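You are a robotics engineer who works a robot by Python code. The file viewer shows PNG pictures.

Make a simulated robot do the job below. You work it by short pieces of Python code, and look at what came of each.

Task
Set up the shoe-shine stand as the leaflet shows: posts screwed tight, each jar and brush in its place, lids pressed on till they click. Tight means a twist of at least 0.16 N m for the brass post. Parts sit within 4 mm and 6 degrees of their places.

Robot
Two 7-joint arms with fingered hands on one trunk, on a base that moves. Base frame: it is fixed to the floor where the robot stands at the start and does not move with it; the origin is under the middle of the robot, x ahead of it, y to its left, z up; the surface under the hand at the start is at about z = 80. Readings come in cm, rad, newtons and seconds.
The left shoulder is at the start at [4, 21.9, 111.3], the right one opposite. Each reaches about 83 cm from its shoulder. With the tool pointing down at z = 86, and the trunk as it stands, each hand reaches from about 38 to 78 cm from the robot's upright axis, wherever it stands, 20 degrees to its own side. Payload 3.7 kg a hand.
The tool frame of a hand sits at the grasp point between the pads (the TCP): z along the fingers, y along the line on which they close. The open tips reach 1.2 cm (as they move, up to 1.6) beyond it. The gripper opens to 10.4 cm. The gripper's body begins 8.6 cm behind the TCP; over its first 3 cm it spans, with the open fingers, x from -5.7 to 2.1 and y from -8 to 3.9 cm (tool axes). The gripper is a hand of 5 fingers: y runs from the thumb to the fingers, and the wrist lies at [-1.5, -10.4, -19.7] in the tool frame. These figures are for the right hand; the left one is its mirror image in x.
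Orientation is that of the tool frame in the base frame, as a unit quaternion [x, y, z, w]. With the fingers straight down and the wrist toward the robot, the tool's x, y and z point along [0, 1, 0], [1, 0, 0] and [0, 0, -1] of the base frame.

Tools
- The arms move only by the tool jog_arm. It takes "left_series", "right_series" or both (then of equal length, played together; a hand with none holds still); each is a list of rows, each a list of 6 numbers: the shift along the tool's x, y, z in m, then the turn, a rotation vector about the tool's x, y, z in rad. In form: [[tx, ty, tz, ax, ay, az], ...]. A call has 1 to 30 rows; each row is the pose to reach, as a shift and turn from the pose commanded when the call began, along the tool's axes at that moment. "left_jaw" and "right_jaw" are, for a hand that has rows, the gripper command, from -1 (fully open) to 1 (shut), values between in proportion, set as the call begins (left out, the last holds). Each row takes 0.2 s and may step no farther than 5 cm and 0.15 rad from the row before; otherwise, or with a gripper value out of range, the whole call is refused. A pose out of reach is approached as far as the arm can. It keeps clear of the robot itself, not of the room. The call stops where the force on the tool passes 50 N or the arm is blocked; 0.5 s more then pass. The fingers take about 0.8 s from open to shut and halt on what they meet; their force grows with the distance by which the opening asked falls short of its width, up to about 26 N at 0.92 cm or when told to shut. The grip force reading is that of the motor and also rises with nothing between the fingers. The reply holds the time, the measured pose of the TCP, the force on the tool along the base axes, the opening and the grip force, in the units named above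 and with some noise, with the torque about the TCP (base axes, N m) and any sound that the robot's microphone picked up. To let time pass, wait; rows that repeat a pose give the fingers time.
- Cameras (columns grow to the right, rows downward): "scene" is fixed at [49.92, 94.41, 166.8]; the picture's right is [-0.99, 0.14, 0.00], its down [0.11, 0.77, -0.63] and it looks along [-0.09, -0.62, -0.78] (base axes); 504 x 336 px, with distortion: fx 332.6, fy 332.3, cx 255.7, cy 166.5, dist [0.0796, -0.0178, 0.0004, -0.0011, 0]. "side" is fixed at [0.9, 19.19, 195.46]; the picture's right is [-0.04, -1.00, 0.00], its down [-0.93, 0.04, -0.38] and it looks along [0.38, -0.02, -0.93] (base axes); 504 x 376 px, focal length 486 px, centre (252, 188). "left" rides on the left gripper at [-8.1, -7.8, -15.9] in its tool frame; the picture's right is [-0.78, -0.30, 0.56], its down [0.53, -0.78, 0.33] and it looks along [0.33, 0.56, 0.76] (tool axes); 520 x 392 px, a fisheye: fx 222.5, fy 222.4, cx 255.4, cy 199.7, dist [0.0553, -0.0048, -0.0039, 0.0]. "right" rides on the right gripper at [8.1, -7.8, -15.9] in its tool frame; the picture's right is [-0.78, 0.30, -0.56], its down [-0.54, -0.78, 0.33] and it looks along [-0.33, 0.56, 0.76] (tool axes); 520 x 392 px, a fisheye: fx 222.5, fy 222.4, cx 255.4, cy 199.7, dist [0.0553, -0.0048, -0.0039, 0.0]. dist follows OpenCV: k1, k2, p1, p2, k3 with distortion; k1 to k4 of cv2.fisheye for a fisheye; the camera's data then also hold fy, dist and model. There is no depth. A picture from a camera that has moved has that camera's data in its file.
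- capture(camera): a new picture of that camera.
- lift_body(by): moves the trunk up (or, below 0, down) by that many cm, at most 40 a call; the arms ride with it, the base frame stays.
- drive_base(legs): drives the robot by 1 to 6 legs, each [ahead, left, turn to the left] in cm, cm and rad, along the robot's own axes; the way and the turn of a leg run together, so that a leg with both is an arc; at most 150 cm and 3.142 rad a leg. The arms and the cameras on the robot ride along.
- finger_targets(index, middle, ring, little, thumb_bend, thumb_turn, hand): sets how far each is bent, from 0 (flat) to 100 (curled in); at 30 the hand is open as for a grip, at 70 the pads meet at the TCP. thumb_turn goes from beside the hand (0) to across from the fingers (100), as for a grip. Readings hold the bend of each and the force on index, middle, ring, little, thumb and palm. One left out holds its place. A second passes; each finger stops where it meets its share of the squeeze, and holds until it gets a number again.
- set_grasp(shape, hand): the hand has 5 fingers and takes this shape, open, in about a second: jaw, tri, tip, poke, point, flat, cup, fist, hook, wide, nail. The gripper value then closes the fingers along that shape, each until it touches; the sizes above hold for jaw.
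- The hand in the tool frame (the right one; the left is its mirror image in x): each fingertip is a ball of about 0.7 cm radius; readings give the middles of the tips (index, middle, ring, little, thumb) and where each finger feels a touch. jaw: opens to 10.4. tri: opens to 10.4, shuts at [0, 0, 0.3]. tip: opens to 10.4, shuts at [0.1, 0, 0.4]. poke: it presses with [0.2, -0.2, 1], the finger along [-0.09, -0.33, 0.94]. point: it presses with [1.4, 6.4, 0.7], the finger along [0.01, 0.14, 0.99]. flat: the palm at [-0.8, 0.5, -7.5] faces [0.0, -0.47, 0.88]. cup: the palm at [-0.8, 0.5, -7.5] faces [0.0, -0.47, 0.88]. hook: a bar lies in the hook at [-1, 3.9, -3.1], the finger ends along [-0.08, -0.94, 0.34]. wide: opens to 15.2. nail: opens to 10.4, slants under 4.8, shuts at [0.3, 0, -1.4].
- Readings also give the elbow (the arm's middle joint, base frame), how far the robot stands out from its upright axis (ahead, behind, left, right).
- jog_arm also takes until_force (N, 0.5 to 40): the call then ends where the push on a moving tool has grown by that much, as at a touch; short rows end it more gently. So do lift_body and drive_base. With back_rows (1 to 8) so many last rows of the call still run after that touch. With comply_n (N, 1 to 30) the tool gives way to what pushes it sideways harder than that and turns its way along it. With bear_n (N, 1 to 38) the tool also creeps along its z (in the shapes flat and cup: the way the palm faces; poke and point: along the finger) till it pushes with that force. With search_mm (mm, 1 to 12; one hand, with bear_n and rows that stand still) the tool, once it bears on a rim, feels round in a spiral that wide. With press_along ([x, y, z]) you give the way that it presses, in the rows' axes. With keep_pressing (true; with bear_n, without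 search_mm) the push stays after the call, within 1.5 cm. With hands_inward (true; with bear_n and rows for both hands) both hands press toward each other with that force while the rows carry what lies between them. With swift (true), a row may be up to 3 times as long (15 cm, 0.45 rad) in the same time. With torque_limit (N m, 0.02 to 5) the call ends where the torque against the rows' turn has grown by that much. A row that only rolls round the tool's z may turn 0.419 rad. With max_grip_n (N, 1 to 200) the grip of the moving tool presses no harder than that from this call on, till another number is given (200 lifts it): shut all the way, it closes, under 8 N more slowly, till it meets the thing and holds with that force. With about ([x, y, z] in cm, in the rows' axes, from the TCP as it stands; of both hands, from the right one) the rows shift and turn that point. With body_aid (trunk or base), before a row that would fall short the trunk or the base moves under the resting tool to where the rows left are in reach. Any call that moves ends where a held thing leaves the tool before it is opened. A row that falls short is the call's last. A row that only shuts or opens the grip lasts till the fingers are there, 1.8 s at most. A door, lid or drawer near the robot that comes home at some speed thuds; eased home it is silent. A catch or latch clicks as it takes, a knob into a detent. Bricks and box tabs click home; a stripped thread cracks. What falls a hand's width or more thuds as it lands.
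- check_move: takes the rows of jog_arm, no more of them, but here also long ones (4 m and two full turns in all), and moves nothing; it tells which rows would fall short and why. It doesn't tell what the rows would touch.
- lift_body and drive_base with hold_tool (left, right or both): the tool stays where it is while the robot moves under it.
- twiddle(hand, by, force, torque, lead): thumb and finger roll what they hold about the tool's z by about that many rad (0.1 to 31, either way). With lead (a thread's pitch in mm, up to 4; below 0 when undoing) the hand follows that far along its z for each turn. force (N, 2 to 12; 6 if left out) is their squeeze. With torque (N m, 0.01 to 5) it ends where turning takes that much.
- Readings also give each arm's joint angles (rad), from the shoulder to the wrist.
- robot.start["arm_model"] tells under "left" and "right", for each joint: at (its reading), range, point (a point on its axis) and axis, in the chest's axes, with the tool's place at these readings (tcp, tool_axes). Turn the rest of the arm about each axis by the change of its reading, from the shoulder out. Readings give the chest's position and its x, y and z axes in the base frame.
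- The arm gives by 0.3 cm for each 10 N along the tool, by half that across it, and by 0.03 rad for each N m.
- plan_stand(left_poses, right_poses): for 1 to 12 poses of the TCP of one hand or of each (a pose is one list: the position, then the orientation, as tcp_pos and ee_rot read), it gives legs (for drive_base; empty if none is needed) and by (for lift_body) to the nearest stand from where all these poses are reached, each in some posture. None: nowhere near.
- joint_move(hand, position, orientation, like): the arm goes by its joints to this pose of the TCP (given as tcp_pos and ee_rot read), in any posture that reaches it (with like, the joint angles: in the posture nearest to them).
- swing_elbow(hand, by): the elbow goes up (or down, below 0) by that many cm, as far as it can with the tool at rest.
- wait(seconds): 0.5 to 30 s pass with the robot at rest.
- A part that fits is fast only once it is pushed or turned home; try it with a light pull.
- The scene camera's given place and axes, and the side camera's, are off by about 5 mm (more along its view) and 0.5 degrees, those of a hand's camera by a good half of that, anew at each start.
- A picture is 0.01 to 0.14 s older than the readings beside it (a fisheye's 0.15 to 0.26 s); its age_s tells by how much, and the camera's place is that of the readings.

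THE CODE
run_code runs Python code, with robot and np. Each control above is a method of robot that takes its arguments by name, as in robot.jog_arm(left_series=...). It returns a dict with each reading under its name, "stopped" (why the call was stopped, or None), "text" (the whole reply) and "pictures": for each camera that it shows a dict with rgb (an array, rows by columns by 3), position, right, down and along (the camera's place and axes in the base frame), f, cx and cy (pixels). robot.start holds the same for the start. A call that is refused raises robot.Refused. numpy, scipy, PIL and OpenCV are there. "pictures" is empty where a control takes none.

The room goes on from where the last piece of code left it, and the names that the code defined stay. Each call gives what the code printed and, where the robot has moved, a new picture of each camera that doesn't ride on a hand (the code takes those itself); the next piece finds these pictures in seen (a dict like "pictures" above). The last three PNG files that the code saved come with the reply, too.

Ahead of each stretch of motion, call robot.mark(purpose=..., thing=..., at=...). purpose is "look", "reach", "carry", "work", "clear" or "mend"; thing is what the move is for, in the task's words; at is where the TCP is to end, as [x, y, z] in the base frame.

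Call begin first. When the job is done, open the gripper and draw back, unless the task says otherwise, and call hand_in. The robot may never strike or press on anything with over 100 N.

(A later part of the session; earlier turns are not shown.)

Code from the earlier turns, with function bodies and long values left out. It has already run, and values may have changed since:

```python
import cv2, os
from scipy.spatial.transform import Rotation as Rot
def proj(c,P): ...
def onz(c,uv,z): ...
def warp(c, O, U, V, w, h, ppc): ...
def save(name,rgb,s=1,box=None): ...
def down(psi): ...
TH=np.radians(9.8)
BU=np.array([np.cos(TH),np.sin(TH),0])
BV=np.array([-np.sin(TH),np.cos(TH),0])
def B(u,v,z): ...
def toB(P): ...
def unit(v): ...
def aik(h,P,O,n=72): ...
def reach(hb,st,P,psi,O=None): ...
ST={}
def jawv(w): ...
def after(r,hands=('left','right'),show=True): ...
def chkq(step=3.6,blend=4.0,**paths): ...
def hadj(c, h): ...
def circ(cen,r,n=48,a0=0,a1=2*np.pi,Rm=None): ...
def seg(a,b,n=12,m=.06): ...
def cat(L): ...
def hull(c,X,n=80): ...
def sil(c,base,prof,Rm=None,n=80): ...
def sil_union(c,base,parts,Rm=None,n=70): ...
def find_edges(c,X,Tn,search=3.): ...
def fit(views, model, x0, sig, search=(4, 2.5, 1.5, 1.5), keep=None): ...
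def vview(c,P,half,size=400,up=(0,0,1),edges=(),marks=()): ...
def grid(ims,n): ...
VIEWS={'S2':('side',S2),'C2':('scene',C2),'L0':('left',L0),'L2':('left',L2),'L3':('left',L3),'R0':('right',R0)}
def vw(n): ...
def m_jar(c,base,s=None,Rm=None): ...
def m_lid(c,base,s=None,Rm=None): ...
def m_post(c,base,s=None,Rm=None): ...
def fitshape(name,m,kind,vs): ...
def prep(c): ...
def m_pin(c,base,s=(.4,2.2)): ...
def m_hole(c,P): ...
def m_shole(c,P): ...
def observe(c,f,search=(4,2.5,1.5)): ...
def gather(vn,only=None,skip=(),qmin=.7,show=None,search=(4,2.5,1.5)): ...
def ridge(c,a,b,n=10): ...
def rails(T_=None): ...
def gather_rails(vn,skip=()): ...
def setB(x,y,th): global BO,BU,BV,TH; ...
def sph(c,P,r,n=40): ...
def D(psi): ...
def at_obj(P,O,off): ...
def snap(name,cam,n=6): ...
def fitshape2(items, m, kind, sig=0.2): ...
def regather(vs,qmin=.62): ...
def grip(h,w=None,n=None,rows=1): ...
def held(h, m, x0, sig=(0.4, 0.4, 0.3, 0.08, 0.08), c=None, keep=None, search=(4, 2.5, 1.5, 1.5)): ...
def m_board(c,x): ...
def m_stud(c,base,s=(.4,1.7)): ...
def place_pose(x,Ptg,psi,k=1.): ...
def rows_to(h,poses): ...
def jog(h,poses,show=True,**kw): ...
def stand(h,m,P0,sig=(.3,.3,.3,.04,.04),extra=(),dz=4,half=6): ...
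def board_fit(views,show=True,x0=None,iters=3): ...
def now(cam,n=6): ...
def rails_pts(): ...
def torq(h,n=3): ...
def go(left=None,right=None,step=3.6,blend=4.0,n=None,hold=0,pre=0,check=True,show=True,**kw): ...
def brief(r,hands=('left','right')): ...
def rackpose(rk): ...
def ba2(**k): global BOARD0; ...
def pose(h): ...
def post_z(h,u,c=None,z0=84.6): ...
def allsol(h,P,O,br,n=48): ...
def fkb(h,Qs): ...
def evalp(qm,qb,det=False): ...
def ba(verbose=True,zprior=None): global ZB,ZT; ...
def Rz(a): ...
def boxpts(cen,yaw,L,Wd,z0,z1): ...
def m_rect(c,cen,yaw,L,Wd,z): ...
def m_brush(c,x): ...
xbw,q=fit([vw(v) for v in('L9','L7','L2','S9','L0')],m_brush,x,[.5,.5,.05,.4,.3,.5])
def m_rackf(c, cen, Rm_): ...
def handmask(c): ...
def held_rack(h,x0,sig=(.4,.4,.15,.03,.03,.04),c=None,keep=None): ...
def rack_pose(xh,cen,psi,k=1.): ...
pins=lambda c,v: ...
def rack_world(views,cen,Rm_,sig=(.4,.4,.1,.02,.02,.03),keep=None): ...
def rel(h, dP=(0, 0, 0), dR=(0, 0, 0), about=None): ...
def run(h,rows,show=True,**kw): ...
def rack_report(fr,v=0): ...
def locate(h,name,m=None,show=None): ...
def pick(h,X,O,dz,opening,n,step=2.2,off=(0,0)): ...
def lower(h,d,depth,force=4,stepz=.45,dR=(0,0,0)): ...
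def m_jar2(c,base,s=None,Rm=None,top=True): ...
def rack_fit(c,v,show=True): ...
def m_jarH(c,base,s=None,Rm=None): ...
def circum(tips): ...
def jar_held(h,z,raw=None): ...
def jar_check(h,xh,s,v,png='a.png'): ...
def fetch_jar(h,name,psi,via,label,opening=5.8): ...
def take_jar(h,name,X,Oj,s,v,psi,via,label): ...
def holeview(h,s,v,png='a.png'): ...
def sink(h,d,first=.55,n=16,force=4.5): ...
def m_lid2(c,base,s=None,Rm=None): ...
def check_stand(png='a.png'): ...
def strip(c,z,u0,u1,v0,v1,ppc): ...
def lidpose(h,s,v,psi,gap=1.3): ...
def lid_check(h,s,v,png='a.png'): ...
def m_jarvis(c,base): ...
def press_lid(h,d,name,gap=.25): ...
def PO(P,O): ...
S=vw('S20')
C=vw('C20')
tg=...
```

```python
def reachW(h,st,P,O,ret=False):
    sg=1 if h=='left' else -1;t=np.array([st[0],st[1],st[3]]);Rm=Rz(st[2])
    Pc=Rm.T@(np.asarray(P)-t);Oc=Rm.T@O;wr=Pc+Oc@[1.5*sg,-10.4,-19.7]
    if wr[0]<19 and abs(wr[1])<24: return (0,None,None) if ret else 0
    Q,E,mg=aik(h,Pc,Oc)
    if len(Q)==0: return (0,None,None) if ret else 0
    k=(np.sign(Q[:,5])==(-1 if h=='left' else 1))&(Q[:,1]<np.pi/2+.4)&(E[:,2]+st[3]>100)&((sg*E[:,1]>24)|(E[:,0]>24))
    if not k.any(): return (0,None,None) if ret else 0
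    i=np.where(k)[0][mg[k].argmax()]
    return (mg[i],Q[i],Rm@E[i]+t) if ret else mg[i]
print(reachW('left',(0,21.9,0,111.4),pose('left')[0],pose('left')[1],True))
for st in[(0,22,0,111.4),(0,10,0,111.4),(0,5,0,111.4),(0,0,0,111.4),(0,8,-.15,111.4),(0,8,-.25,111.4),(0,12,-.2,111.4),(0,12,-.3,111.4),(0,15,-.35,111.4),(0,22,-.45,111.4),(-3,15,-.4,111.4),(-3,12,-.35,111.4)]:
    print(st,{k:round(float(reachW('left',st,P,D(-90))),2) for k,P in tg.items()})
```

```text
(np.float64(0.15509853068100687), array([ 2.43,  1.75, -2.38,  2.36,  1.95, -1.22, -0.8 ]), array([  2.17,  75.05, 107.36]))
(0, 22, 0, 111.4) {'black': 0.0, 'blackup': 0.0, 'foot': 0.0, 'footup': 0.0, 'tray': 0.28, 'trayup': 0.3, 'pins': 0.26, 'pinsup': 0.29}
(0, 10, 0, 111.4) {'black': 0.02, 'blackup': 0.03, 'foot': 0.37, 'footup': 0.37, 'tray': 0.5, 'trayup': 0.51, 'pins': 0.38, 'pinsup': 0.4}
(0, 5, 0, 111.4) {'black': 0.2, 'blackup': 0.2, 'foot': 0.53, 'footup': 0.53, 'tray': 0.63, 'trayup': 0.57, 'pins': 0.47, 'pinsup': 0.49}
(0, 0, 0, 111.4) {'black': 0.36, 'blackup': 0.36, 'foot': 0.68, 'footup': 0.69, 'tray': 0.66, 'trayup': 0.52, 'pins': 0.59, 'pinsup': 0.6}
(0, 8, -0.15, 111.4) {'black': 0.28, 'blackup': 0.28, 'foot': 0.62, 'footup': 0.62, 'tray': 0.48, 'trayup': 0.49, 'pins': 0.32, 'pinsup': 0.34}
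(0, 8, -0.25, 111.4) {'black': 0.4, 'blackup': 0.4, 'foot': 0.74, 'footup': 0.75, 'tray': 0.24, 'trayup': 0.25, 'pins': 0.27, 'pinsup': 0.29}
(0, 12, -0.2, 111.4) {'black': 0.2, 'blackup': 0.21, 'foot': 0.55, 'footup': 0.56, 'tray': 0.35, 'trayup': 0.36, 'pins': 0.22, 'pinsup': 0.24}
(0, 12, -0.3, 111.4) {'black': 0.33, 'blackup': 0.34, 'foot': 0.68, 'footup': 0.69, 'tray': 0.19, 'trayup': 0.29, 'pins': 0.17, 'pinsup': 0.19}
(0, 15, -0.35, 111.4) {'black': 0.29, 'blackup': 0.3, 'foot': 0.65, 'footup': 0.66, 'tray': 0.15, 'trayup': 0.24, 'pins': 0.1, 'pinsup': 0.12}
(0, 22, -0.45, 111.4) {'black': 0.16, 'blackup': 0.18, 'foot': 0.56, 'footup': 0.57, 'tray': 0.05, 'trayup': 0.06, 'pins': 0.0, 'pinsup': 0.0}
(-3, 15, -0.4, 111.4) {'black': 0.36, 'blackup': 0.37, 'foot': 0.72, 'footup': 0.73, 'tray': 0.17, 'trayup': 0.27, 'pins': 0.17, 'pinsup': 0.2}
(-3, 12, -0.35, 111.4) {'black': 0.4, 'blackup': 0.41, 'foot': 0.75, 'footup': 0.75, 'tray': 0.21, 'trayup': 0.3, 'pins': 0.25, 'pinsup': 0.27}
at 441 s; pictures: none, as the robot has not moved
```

```python
def tiltO(head,pitch): return down(head)@Rot.from_euler('x',np.radians(pitch)).as_matrix()
print(tiltO(30,-30)[:,2])
pr=toB(pose('right')[0]);pl=toB(pose('left')[0])
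ch=np.array([0,21.9,111.4])
for Pb,hd,pt in(((46,-4,126),40,-30),((48,-2,128),35,-40),((45,0,130),40,-40),((50,-6,132),30,-50)):
    O=tiltO(hd,pt);P=np.array(Pb)+[0,21.9,0]
    Q,E,mg=aik('right',P-ch,O);k=(Q[:,5]>0)&(E[:,1]<-10)&(mg>.1)
    print(Pb,hd,pt,'wrist',np.round(np.array(Pb)+O@[-1.5,-10.4,-19.7],1),'n',k.sum())
    for i in np.where(k)[0][::6]: print('   q',Q[i],'E',E[i]+[0,0,111.4])
    print(chkq(right=[(B(pr[0],pr[1],98),D(50)),(P,O)],step=4.5))
```

```text
[ 0.43  0.25 -0.87]
(46, -4, 126) 40 -30 wrist [ 32.5 -17.3 137.9] n 29
   q [-0.46  2.44  1.09  1.88 -1.27  0.58 -2.54] E [ 15.96 -41.22 133.8 ]
   q [-1.    2.39  1.79  1.88 -1.62  1.01 -2.46] E [ 24.25 -42.4  125.06]
   q [ 2.42  0.76 -1.71  1.88 -1.47  0.79 -2.47] E [ 20.12 -42.6  129.56]
   q [ 1.9   0.67 -1.02  1.88 -1.75  1.23 -2.49] E [ 28.06 -40.64 120.63]
   q [ 1.57  0.38 -0.52  1.88 -2.02  1.64 -2.63] E [ 33.73 -33.02 113.11]
every row is in reach
(48, -2, 128) 35 -40 wrist [ 32.  -15.1 136.4] n 30
   q [-0.56  2.46  1.22  1.93 -1.79  0.59 -2.06] E [ 18.18 -40.78 132.84]
   q [ 2.81  0.58 -2.22  1.93 -1.73  0.37 -1.97] E [ 14.04 -38.37 136.8 ]
   q [ 2.32  0.72 -1.59  1.93 -1.86  0.81 -2.15] E [ 22.4  -41.67 128.36]
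   q [ 1.81  0.6  -0.95  1.93 -2.04  1.22 -2.34] E [ 29.94 -38.7  119.08]
   q [ 1.51  0.29 -0.5   1.93 -2.28  1.59 -2.59] E [ 34.64 -30.25 111.42]
every row is in reach
(45, 0, 130) 40 -40 wrist [ 30.2 -14.4 138.4] n 29
   q [-0.61  2.45  1.37  1.92 -1.67  0.64 -2.19] E [ 18.92 -40.87 132.26]
   q [ 2.78  0.62 -2.09  1.92 -1.55  0.42 -2.17] E [ 14.41 -39.13 136.14]
   q [ 2.27  0.7  -1.44  1.92 -1.78  0.86 -2.24] E [ 23.39 -41.04 127.97]
   q [ 1.81  0.52 -0.85  1.92 -1.99  1.29 -2.39] E [ 31.01 -36.75 119.34]
   q [ 1.55  0.19 -0.43  1.92 -2.25  1.66 -2.62] E [ 35.24 -27.41 112.57]
every row is in reach
(50, -6, 132) 30 -50 wrist [ 31.9 -18.2 136.7] n 31
   q [-0.37  2.44  0.97  1.94 -2.1   0.44 -1.73] E [ 14.   -41.42 134.58]
   q [-0.92  2.33  1.67  1.94 -2.07  0.83 -2.09] E [ 22.35 -43.73 125.72]
   q [ 2.52  0.79 -1.84  1.94 -2.05  0.64 -1.94] E [ 18.13 -43.37 130.32]
   q [ 1.94  0.75 -1.11  1.94 -2.13  1.03 -2.23] E [ 26.36 -42.46 121.09]
   q [ 1.57  0.47 -0.57  1.94 -2.3   1.39 -2.52] E [ 32.69 -35.53 113.  ]
   q [ 1.41  0.08 -0.2   1.94 -2.57  1.68 -2.86] E [ 35.45 -24.43 108.23]
every row is in reach
at 441 s; pictures: scene, side
```

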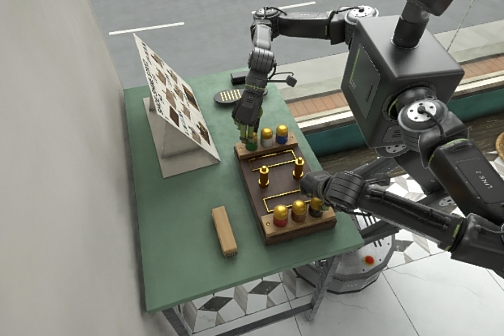

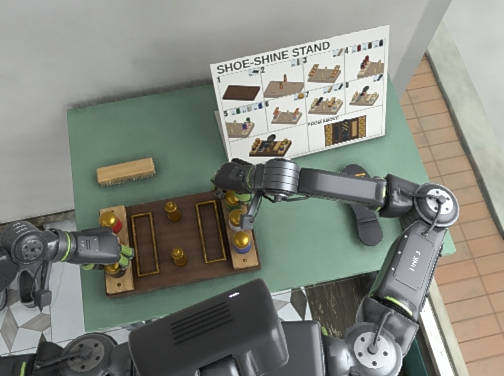

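```python
OPK=tiltO(30,-40);PPK=np.array([46,-3+21.9,142])+OPK@[1.5,10.4,19.7];print(PPK)
psiw=np.degrees(xbw[2])-np.degrees(TH)-180 if xbw[2]<7 else xbw[2]-np.degrees(TH)-180
print(xbw,psiw)
Wc=np.r_[xbw[:2],0];wb=toB(Wc)
Lp=[(B(pl[0],pl[1],98),D(-90)),(B(wb[0]-1,wb[1],97.5),D(psiw)),(B(wb[0],wb[1],88),D(psiw))]
Rp=[(B(pr[0],pr[1],101),D(50)),(PPK,OPK)]
t=chkq(left=Lp,right=Rp,step=4,blend=3.5);print(t)
assert t.startswith('every')
robot.mark(purpose='clear',thing='lids on the black and green jars',at=PPK.tolist())
r=robot.jog_arm(left_series=[[0]*6],right_series=[[0]*6],left_jaw=jawv(5.4),right_jaw=jawv(5.4));after(r,show=False)
robot.mark(purpose='reach',thing='wooden brush',at=Lp[-1][0].tolist())
r=go(left=Lp,right=Rp,step=4,blend=3.5)
print(r['right_elbow'],r['stands out'])
r=robot.set_grasp(shape='wide',hand='left');after(r,('left',));print(r['left_fingertips'])
snap('L22','left');snap('S22','side');snap('C22','scene')
save('a.png',vw('L22')['rgb'],2.2)
```

```text
[ 63.12  30.51 133.59]
[52.56 48.66  1.76 13.94  3.85 83.88] -88.2301874348413
every row is in reach
left B [20.64 10.72 87.98] psi -88.4 z [ 0. -0. -1.] F [-0.3, 0.1, -0.1] T [0.0, 0.0, -0.02] gap 5.44 ff [0.1, 0.0, 0.1, 0.1, 0.0, 0.1] q [ 1.2   0.9  -1.1   1.34  1.86 -1.34 -1.05]
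right B [ 28.11  -9.   133.6 ] psi 21.2 z [ 0.55  0.32 -0.77] F [0.3, 0.3, 0.0] T [-0.01, -0.01, 0.0] gap 5.43 ff [0.0, 0.1, 0.0, 0.0, 0.0, 0.0] q [ 1.97  0.11 -1.1   1.06 -2.09  1.   -2.6 ]
[32.86, -1.69, 124.88] [67.5, 37.0, 53.0, 31.4]
left B [20.63 10.76 87.99] psi -88.4 z [ 0. -0. -1.] F [-0.7, 0.3, -0.1] T [0.01, 0.0, -0.02] gap 14.83 ff [0.1, 0.0, 0.1, 0.1, 0.0, 0.0] q [ 1.2   0.9  -1.1   1.34  1.86 -1.34 -1.05]
[[-0.59, 8.2, -1.31], [1.09, 8.06, -1.15], [2.74, 7.46, -1.21], [4.75, 6.82, -2.75], [0.15, -8.33, -1.27]]
at 448 s; pictures: scene, side, a.png
```

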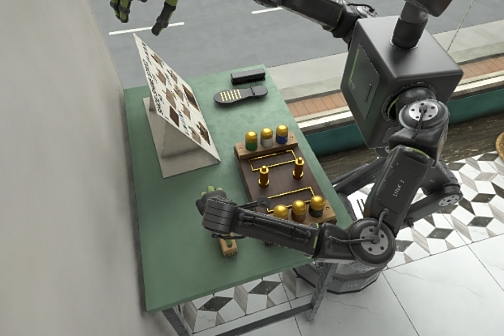

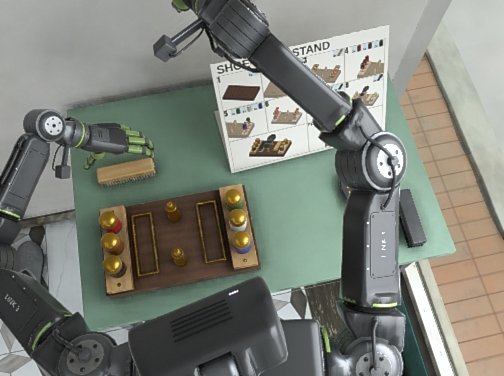

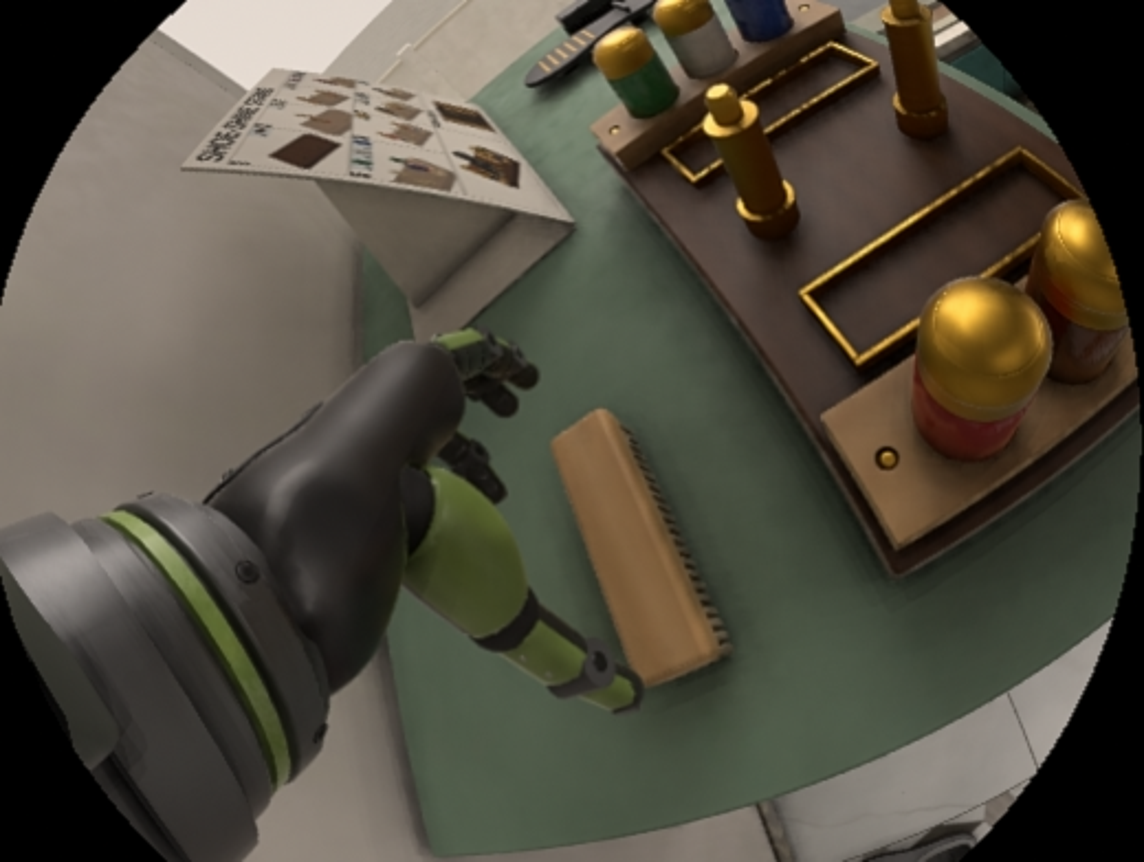

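```python
print(list(VIEWS.keys()))
ims=[]
Wc=np.r_[xbw[:2],82.5]
for n in list(VIEWS.keys()):
    c=vw(n);uv=proj(c,Wc[None])[0];H,W_=c['rgb'].shape[:2]
    dist=np.linalg.norm(Wc-c['position']);ang=np.degrees(np.arccos(unit(Wc-c['position'])@c['along']))
    if 10<uv[0]<W_-10 and 10<uv[1]<H-10 and ang<62:
        im=np.clip(vview(c,Wc,9,380)*1.25,0,255).astype(np.uint8);cv2.putText(im,'%s %.0f'%(n,dist),(5,20),0,.7,(255,255,0),2);ims.append(im)
while len(ims)%5: ims.append(ims[0]*0)
save('a.png',np.vstack([np.hstack(ims[i:i+5]) for i in range(0,len(ims),5)]))
c=vw('L22');save('b.png',np.clip(vview(c,Wc,9,1000,edges=[m_brush(c,xbw)])*1.3,0,255))
```

```text
['S2', 'C2', 'L0', 'L2', 'L3', 'R0', 'L4', 'R4', 'L5', 'R5', 'L7', 'R8', 'S8', 'C8', 'R9', 'L9', 'S9', 'C9', 'L10', 'L11', 'R20', 'L20', 'S20', 'C20', 'R21', 'L21', 'L22', 'S22', 'C22']
at 448 s; pictures: a.png, b.png
```

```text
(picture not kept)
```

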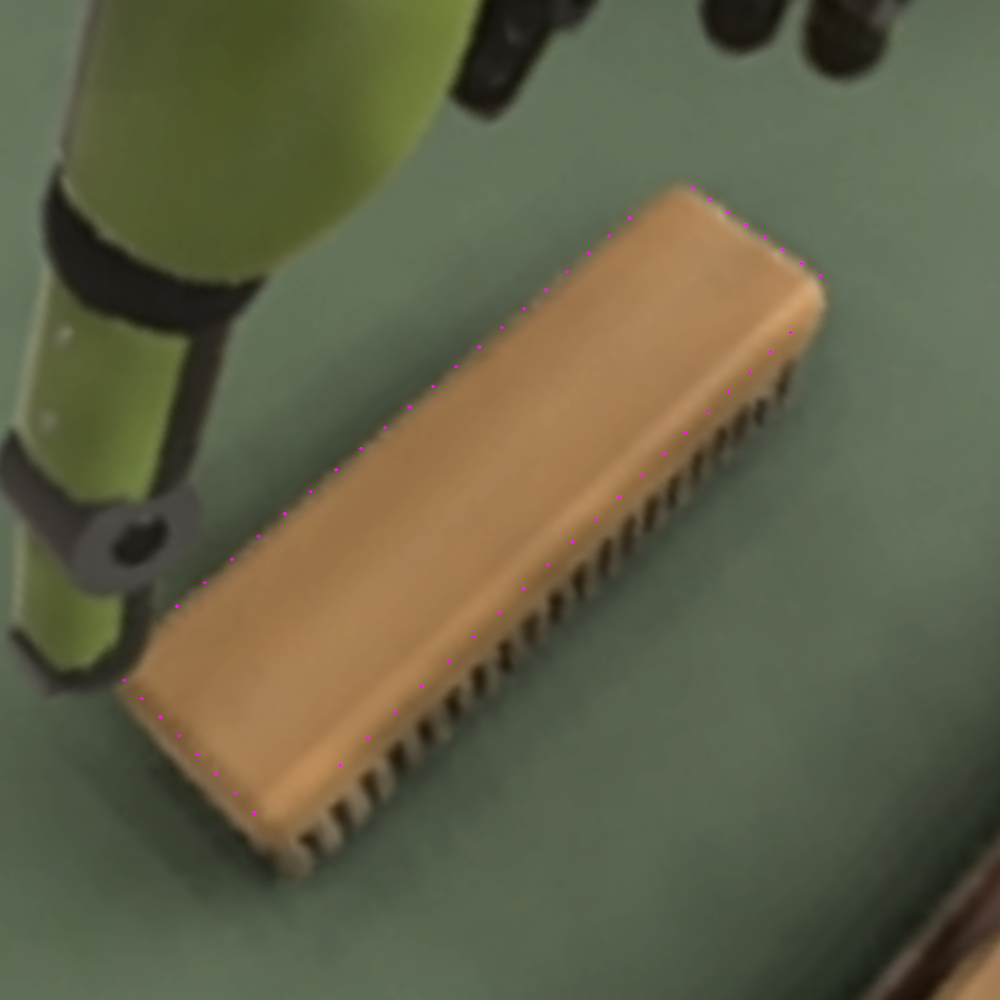

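```python
def blockpts(L,W,h0,h1,ch):
    P=[]
    for sx in(1,-1):
        for sy in(1,-1):
            P+=[(sx*(L/2-ch),sy*(W/2-ch),h1),(sx*L/2,sy*(W/2-ch*.5),h1-ch),(sx*(L/2-ch*.5),sy*W/2,h1-ch),(sx*L/2,sy*(W/2-ch*.5),h0),(sx*(L/2-ch*.5),sy*W/2,h0)]
    return np.array(P)
def m_block(c,base,Rm,s): return hull(c,blockpts(*s)@Rm.T+base,90)
mb=lambda c,x:m_block(c,np.r_[x[:2],80.3],Rz(x[2]),x[3:8])
vs=[vw(n) for n in('L22','L7','L9','L10','L0','L2','R0','S2','C20')]
x,q=fit(vs,mb,[52.56,48.66,1.757,13.94,3.85,2.2,3.85,.3],[.3,.3,.03,.3,.2,.4,.4,.1]);print(x,np.degrees(x[2]),q);XBW=x
x2,q=fit(vs[:1],lambda c,y:mb(c,np.r_[y,x[3:]]),x[:3],[.3,.3,.03]);print(x2,np.degrees(x2[2]),q)
save('a.png',np.vstack([np.hstack([np.clip(vview(c,Wc,9,600,edges=[mb(c,x)])*1.25,0,255) for c in vs[i:i+3]]) for i in(0,3,6)]))
```

```text
[52.56 48.67  1.76 14.    3.85  2.17  3.87  0.38] 100.63346439305757 0.8111111111111111
[52.54 48.8   1.76] 100.62122714203107 0.8333333333333334
at 448 s; pictures: a.png
```

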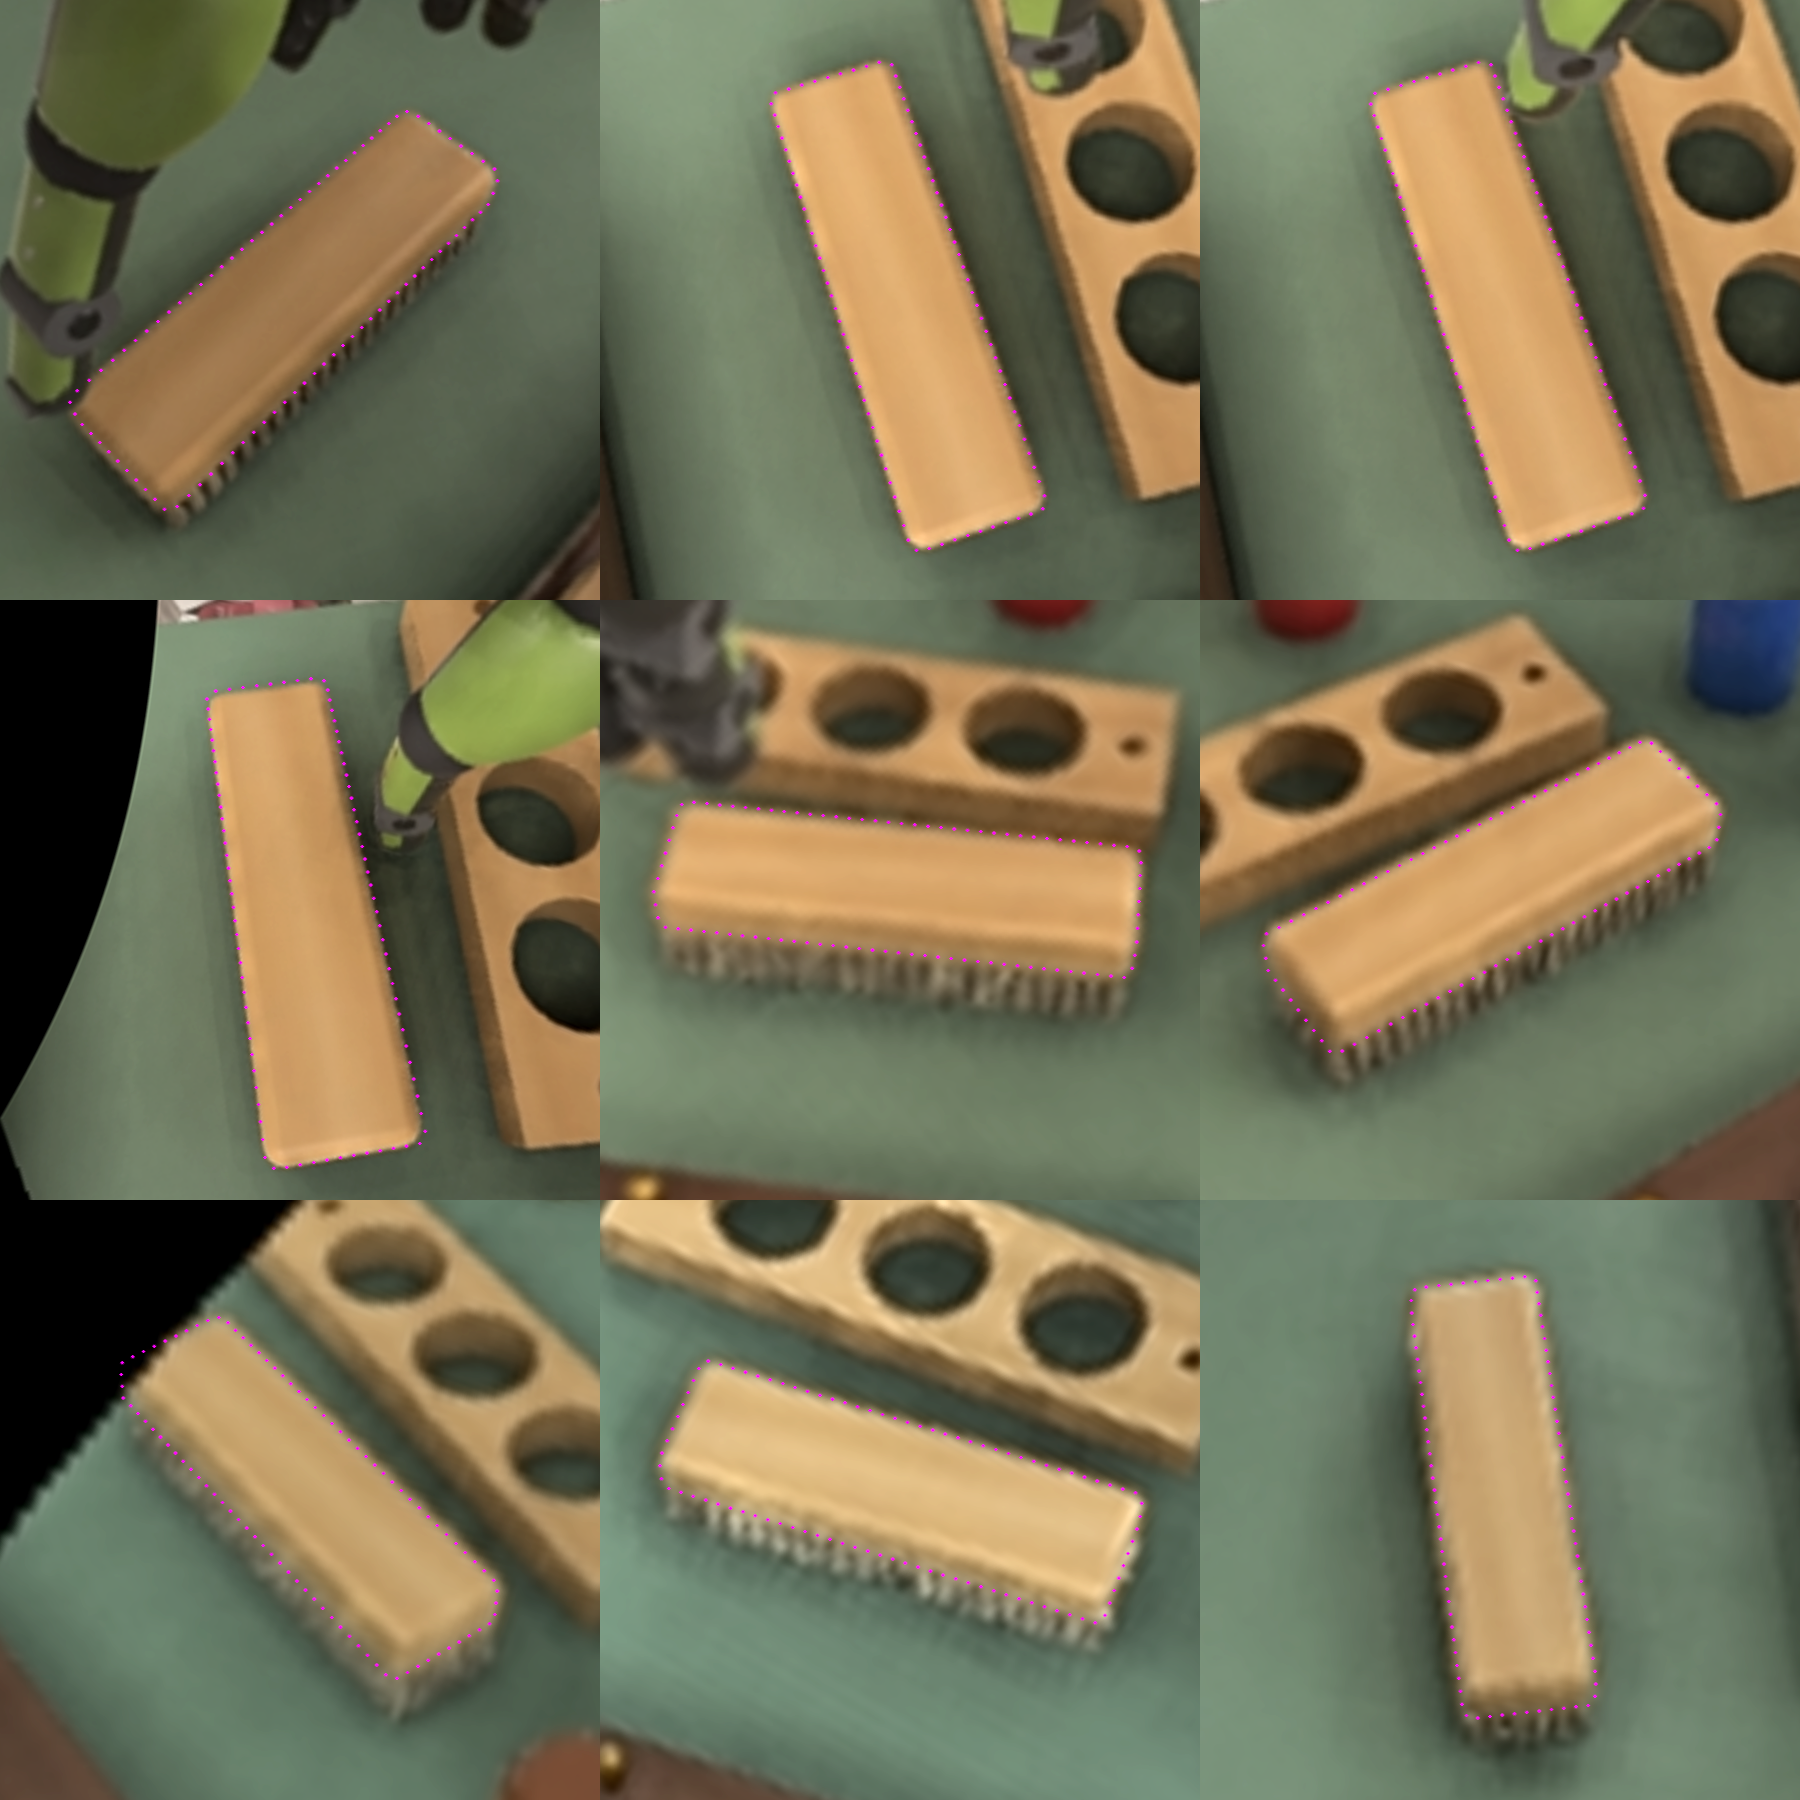

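```python
P,O=pose('left');tips=np.array(ST['left_fingertips'])
def planeview(c,x0,ppc=45):
    im=warp(c,P+O@[x0,-11,-11],O[:,1],O[:,2],22,13,ppc).astype(np.uint8).copy()
    for y in range(-11,12): cv2.line(im,(int((y+11)*ppc),0),(int((y+11)*ppc),8),(255,255,0),1)
    for t in tips[[0,4]]: cv2.circle(im,(int((t[1]+11)*ppc),int((t[2]+11)*ppc)),int(.7*ppc),(255,0,255),1)
    return im
save('a.png',np.vstack([np.clip(planeview(vw('L22'),-.4)*1.4,0,255),planeview(vw('S22'),-.4)]))
```

```text
at 448 s; pictures: a.png
```

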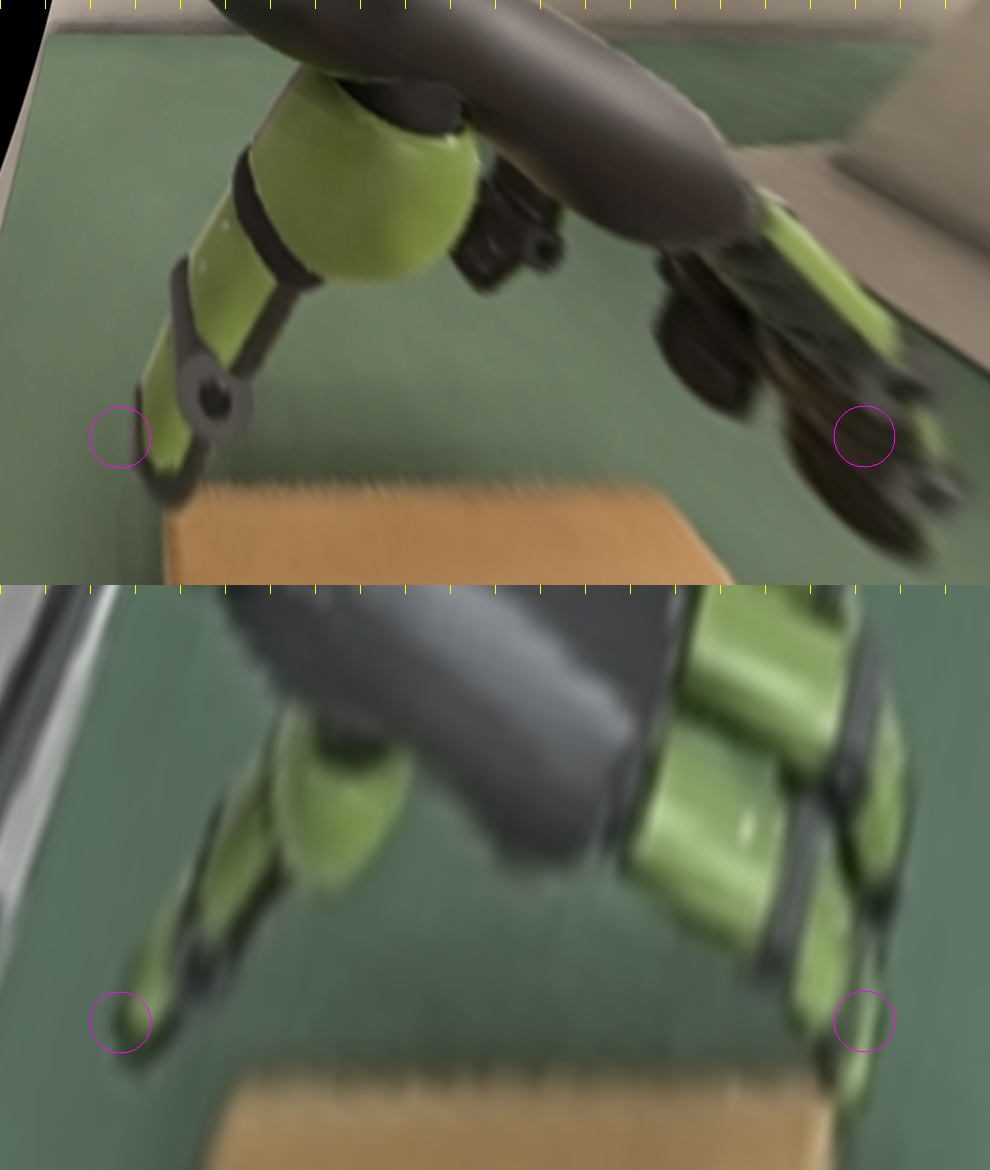

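```python
snap('L23','left');snap('S23','side');snap('C23','scene')
r=robot.capture(camera='left');print(r['left_fingertips'],r['left_finger_gap'],r['left_bend'],r['clock'],r['pictures']['left'].get('age_s'))
tips=np.array(r['left_fingertips'])
save('a.png',np.vstack([np.clip(planeview(vw('L23'),.15)*1.4,0,255),np.clip(planeview(vw('L23'),-.6)*1.4,0,255),planeview(vw('S23'),-.2)]))
```

```text
Traceback (most recent call last):
  File "code122", line 3, in <module>
    r=robot.capture(camera='left');print(r['left_fingertips'],r['left_finger_gap'],r['left_bend'],r['clock'],r['pictures']['left'].get('age_s'))
                                         ~^^^^^^^^^^^^^^^^^^^
KeyError: 'left_fingertips'
at 448 s; pictures: none, as the robot has not moved
```

```python
print(r.keys(),{k:v for k,v in r['pictures']['left'].items() if k!='rgb'})
save('a.png',np.vstack([np.clip(planeview(vw('L23'),.15)*1.4,0,255),np.clip(planeview(vw('L23'),-.6)*1.4,0,255),planeview(vw('S23'),-.2)]))
```

```text
dict_keys(['stopped', 'text', 'taken', 'pictures']) {'position': array([ 43.22,  54.97, 103.93]), 'right': array([-0.81,  0.15, -0.56]), 'down': array([ 0.39,  0.86, -0.33]), 'along': array([ 0.43, -0.49, -0.76]), 'f': 222.5, 'cx': 255.4, 'cy': 199.7, 'fy': 222.4, 'dist': array([ 0.06, -0.  , -0.  ,  0.  ]), 'model': 'fisheye', 'age_s': 0.223}
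at 448 s; pictures: a.png
```

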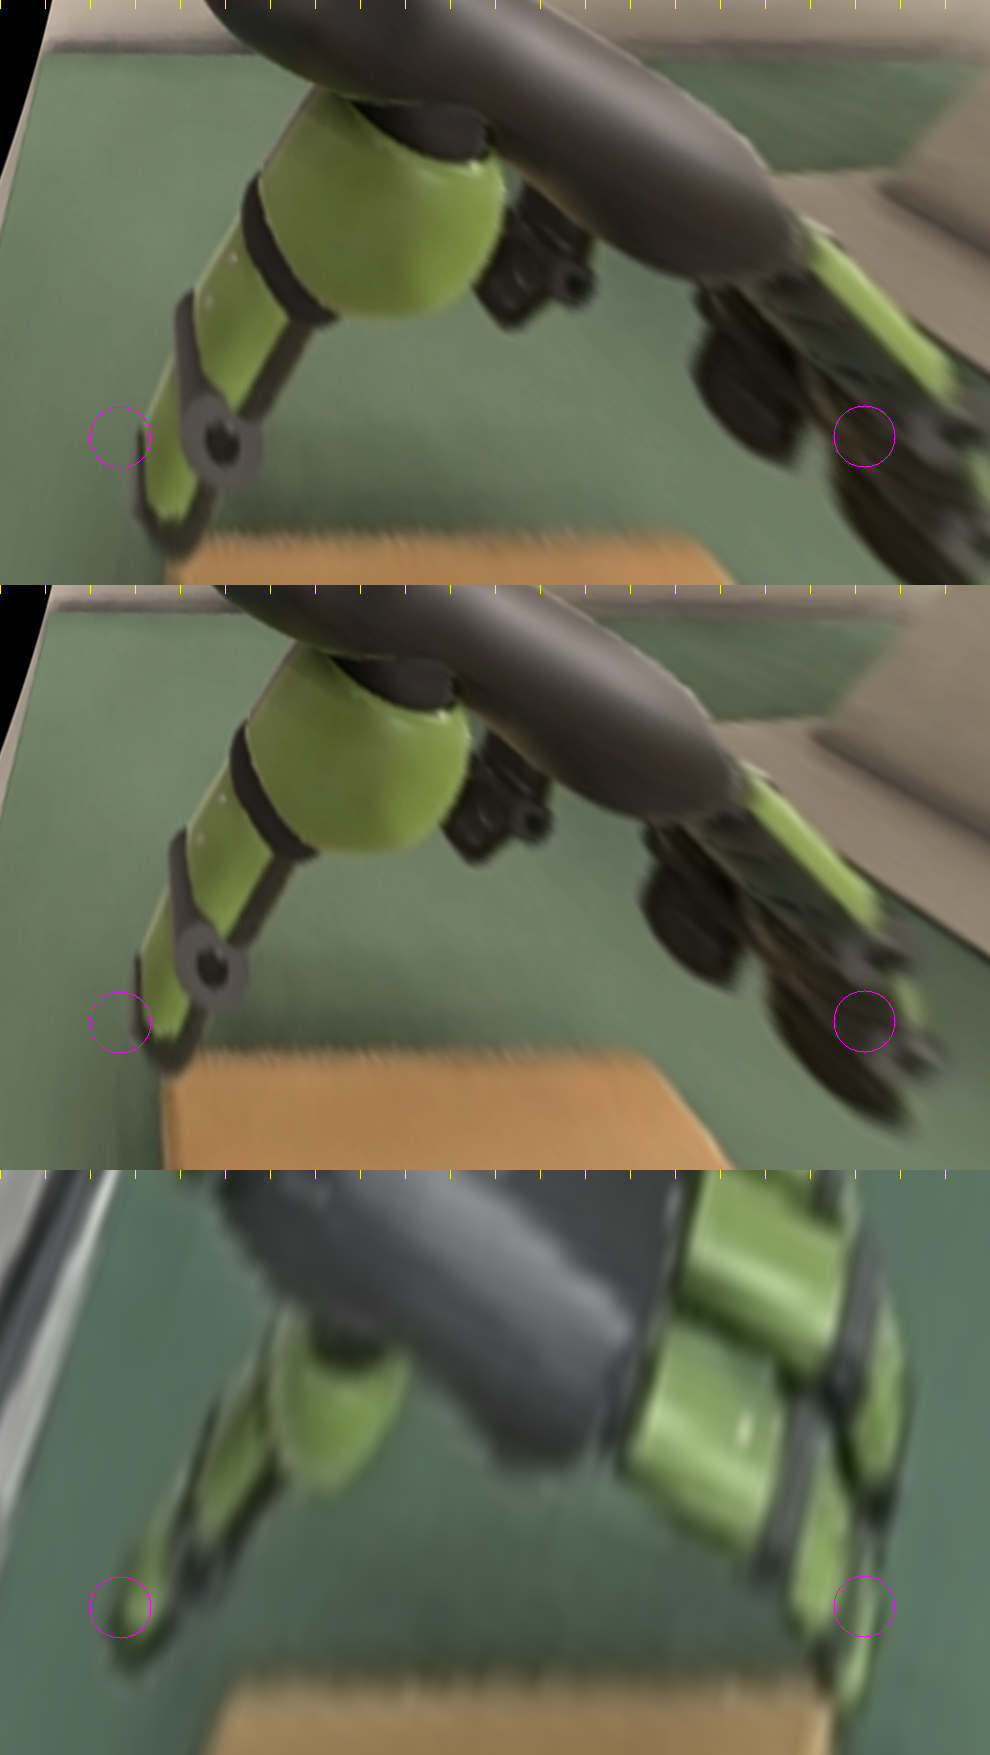

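```python
for st in[(0,21.9,0,111.4),(0,4,0,111.4),(0,4,0,118)]:
    for z in(87.8,98):
        t=np.array([st[0],st[1],st[3]]);Q,E,mg=aik('left',B(-2.6,-7.8,z)-t,D(90));k=(Q[:,5]<0)&(Q[:,1]<1.9)
        print(st,z,k.sum())
        for i in np.where(k)[0][::2]: print('    ',Q[i],E[i]+t,'%.2f'%mg[i])
print(chkq(left=[(B(20.5,10.7,90),D(2)),(B(20.5,10.7,97),D(2)),(B(-2.6,-7.8,98),D(90)),(B(-2.6,-7.8,87.8),D(90))],step=4.8))
```

```text
(0, 21.9, 0, 111.4) 87.8 9
     [ 1.63  0.1  -1.76  1.85  1.79 -1.99 -2.79] [ 35.64  44.93 113.08] 0.02
     [ 1.76  0.07 -1.88  1.85  1.88 -1.85 -2.83] [ 35.23  43.93 116.96] 0.16
     [ 1.89  0.02 -2.    1.85  1.96 -1.72 -2.88] [ 34.36  42.47 120.62] 0.12
     [ 2.01 -0.04 -2.11  1.85  2.06 -1.58 -2.94] [ 33.03  40.59 123.93] 0.06
     [ 2.41 -0.4  -2.48  1.85  2.54 -1.15  2.95] [ 24.25  30.17 131.94] 0.01
(0, 21.9, 0, 111.4) 98 10
     [ 1.96  0.11 -1.74  1.84  2.08 -1.98 -2.88] [ 33.42  45.07 123.25] 0.02
     [ 2.09  0.08 -1.86  1.84  2.15 -1.86 -2.96] [ 31.79  44.16 126.79] 0.04
     [ 2.5  -0.14 -2.25  1.84  2.47 -1.49  2.99] [ 23.58  37.54 135.75] 0.01
     [ 2.6  -0.23 -2.34  1.84  2.58 -1.4   2.87] [ 20.83  34.92 137.  ] 0.13
     [ 2.7  -0.33 -2.43  1.84  2.71 -1.34  2.74] [ 18.03  32.1  137.58] 0.07
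(0, 4, 0, 111.4) 87.8 0
(0, 4, 0, 111.4) 98 4
     [ 2.49  0.47 -2.37  2.21  2.04 -1.59  2.98] [ 22.59  38.68 133.71] 0.02
     [ 2.6   0.35 -2.51  2.21  2.11 -1.45  2.9 ] [ 20.93  35.46 136.52] 0.06
(0, 4, 0, 118) 87.8 6
     [ 1.68  0.62 -2.1   2.17  1.47 -1.78 -3.  ] [ 30.72  42.65 120.21] 0.00
     [ 1.83  0.53 -2.27  2.17  1.55 -1.62 -2.99] [ 31.43  40.45 124.09] 0.01
     [ 1.95  0.43 -2.42  2.17  1.62 -1.46 -2.99] [ 31.8   37.64 127.61] 0.01
(0, 4, 0, 118) 98 0
left hand would fall short: row 24, 25, 26 (row 24: the arm would meet the robot's body; short by 0.9 cm and 0.0 rad; another posture of the arm reaches the last pose; with body_aid the robot looks for a place from which the rows are in reach)
at 448 s; pictures: scene, side
```

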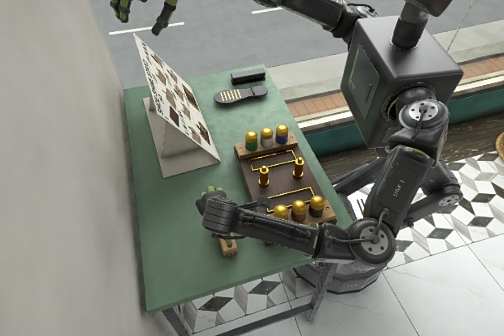

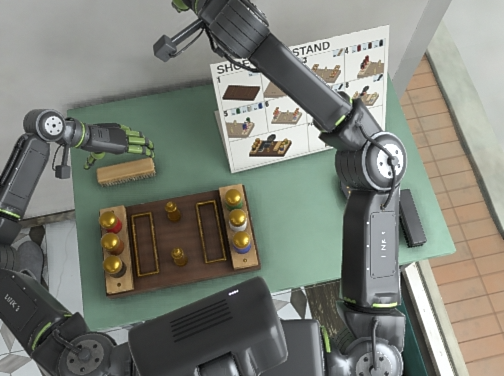

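```python
print(ST['left_bend'])
robot.mark(purpose='reach',thing='wooden brush',at=B(18.2,13,83.6).tolist())
r=robot.finger_targets(index=26,middle=26,ring=100,little=100,thumb_bend=75,thumb_turn=100,hand='left');after(r,('left',));print(r['left_fingertips'],r['left_bend'],r['left_shape'])
```

```text
[15.0, 17.0, 20.0, 16.0, 0.0, 100.0]
 + left_mean force [0.02, -0.22, 0.11]
left B [20.68 10.75 88.05] psi -88.4 z [ 0. -0. -1.] F [-0.1, -0.4, 0.8] T [0.01, 0.01, 0.03] gap 6.48 ff [0.0, 0.1, 0.0, 0.1, 0.1, 0.0] q [ 1.2   0.9  -1.1   1.34  1.86 -1.34 -1.05]
[[-0.66, 6.69, -0.11], [1.12, 6.6, 0.35], [3.04, 3.34, -0.39], [5.31, 3.67, -1.29], [0.05, -1.32, 0.51]] [25.0, 26.0, 51.0, 48.0, 75.0, 100.0] fingers
at 449 s; pictures: scene, side
```

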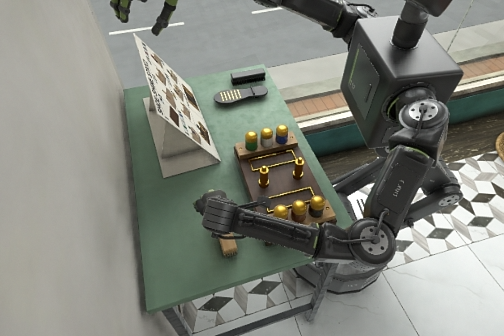

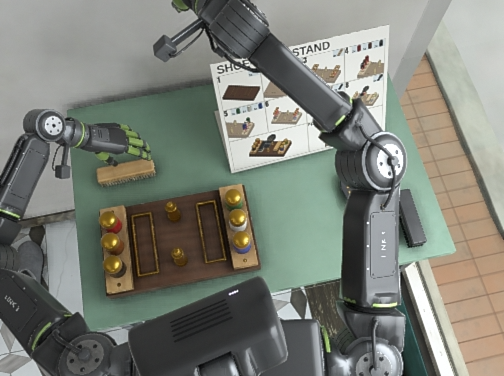

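```python
psb=np.degrees(XBW[2]-TH)-90;print(psb)
Wc=np.r_[XBW[:2],0]
Ow=D(psb)
gw=Wc-Ow@[-2.35,2.4,0]+[0,0,86.3]
r=go(left=[(gw,Ow)],hold=1)
print(r['left_fingertips'],r['left_bend'],r['left_shape'])
snap('L24','left');snap('C24','scene');snap('S24','side')
save('a.png',vw('L24')['rgb'],2.2);P,O=pose('left')
save('b.png',np.hstack([vview(vw('C24'),P+[0,0,3],10,700),vview(vw('S24'),P+[0,0,3],10,700)]))
```

```text
1.7206281463641915
left B [17.83 12.9  86.24] psi 1.8 z [-0.01  0.   -1.  ] F [-0.1, -0.7, 0.2] T [0.0, -0.01, 0.0] gap 4.71 ff [0.1, 0.0, 0.1, 0.0, 0.0, 0.1] q [ 1.08  1.08 -1.17  2.02  0.78 -1.33  1.12]
[[-0.71, 6.43, 0.13], [1.12, 6.6, 0.35], [2.43, -0.83, -6.29], [3.35, -1.61, -5.89], [-0.22, 0.19, 0.01]] [26.0, 26.0, 100.0, 95.0, 78.0, 100.0] fingers
at 453 s; pictures: scene, side, a.png, b.png
```

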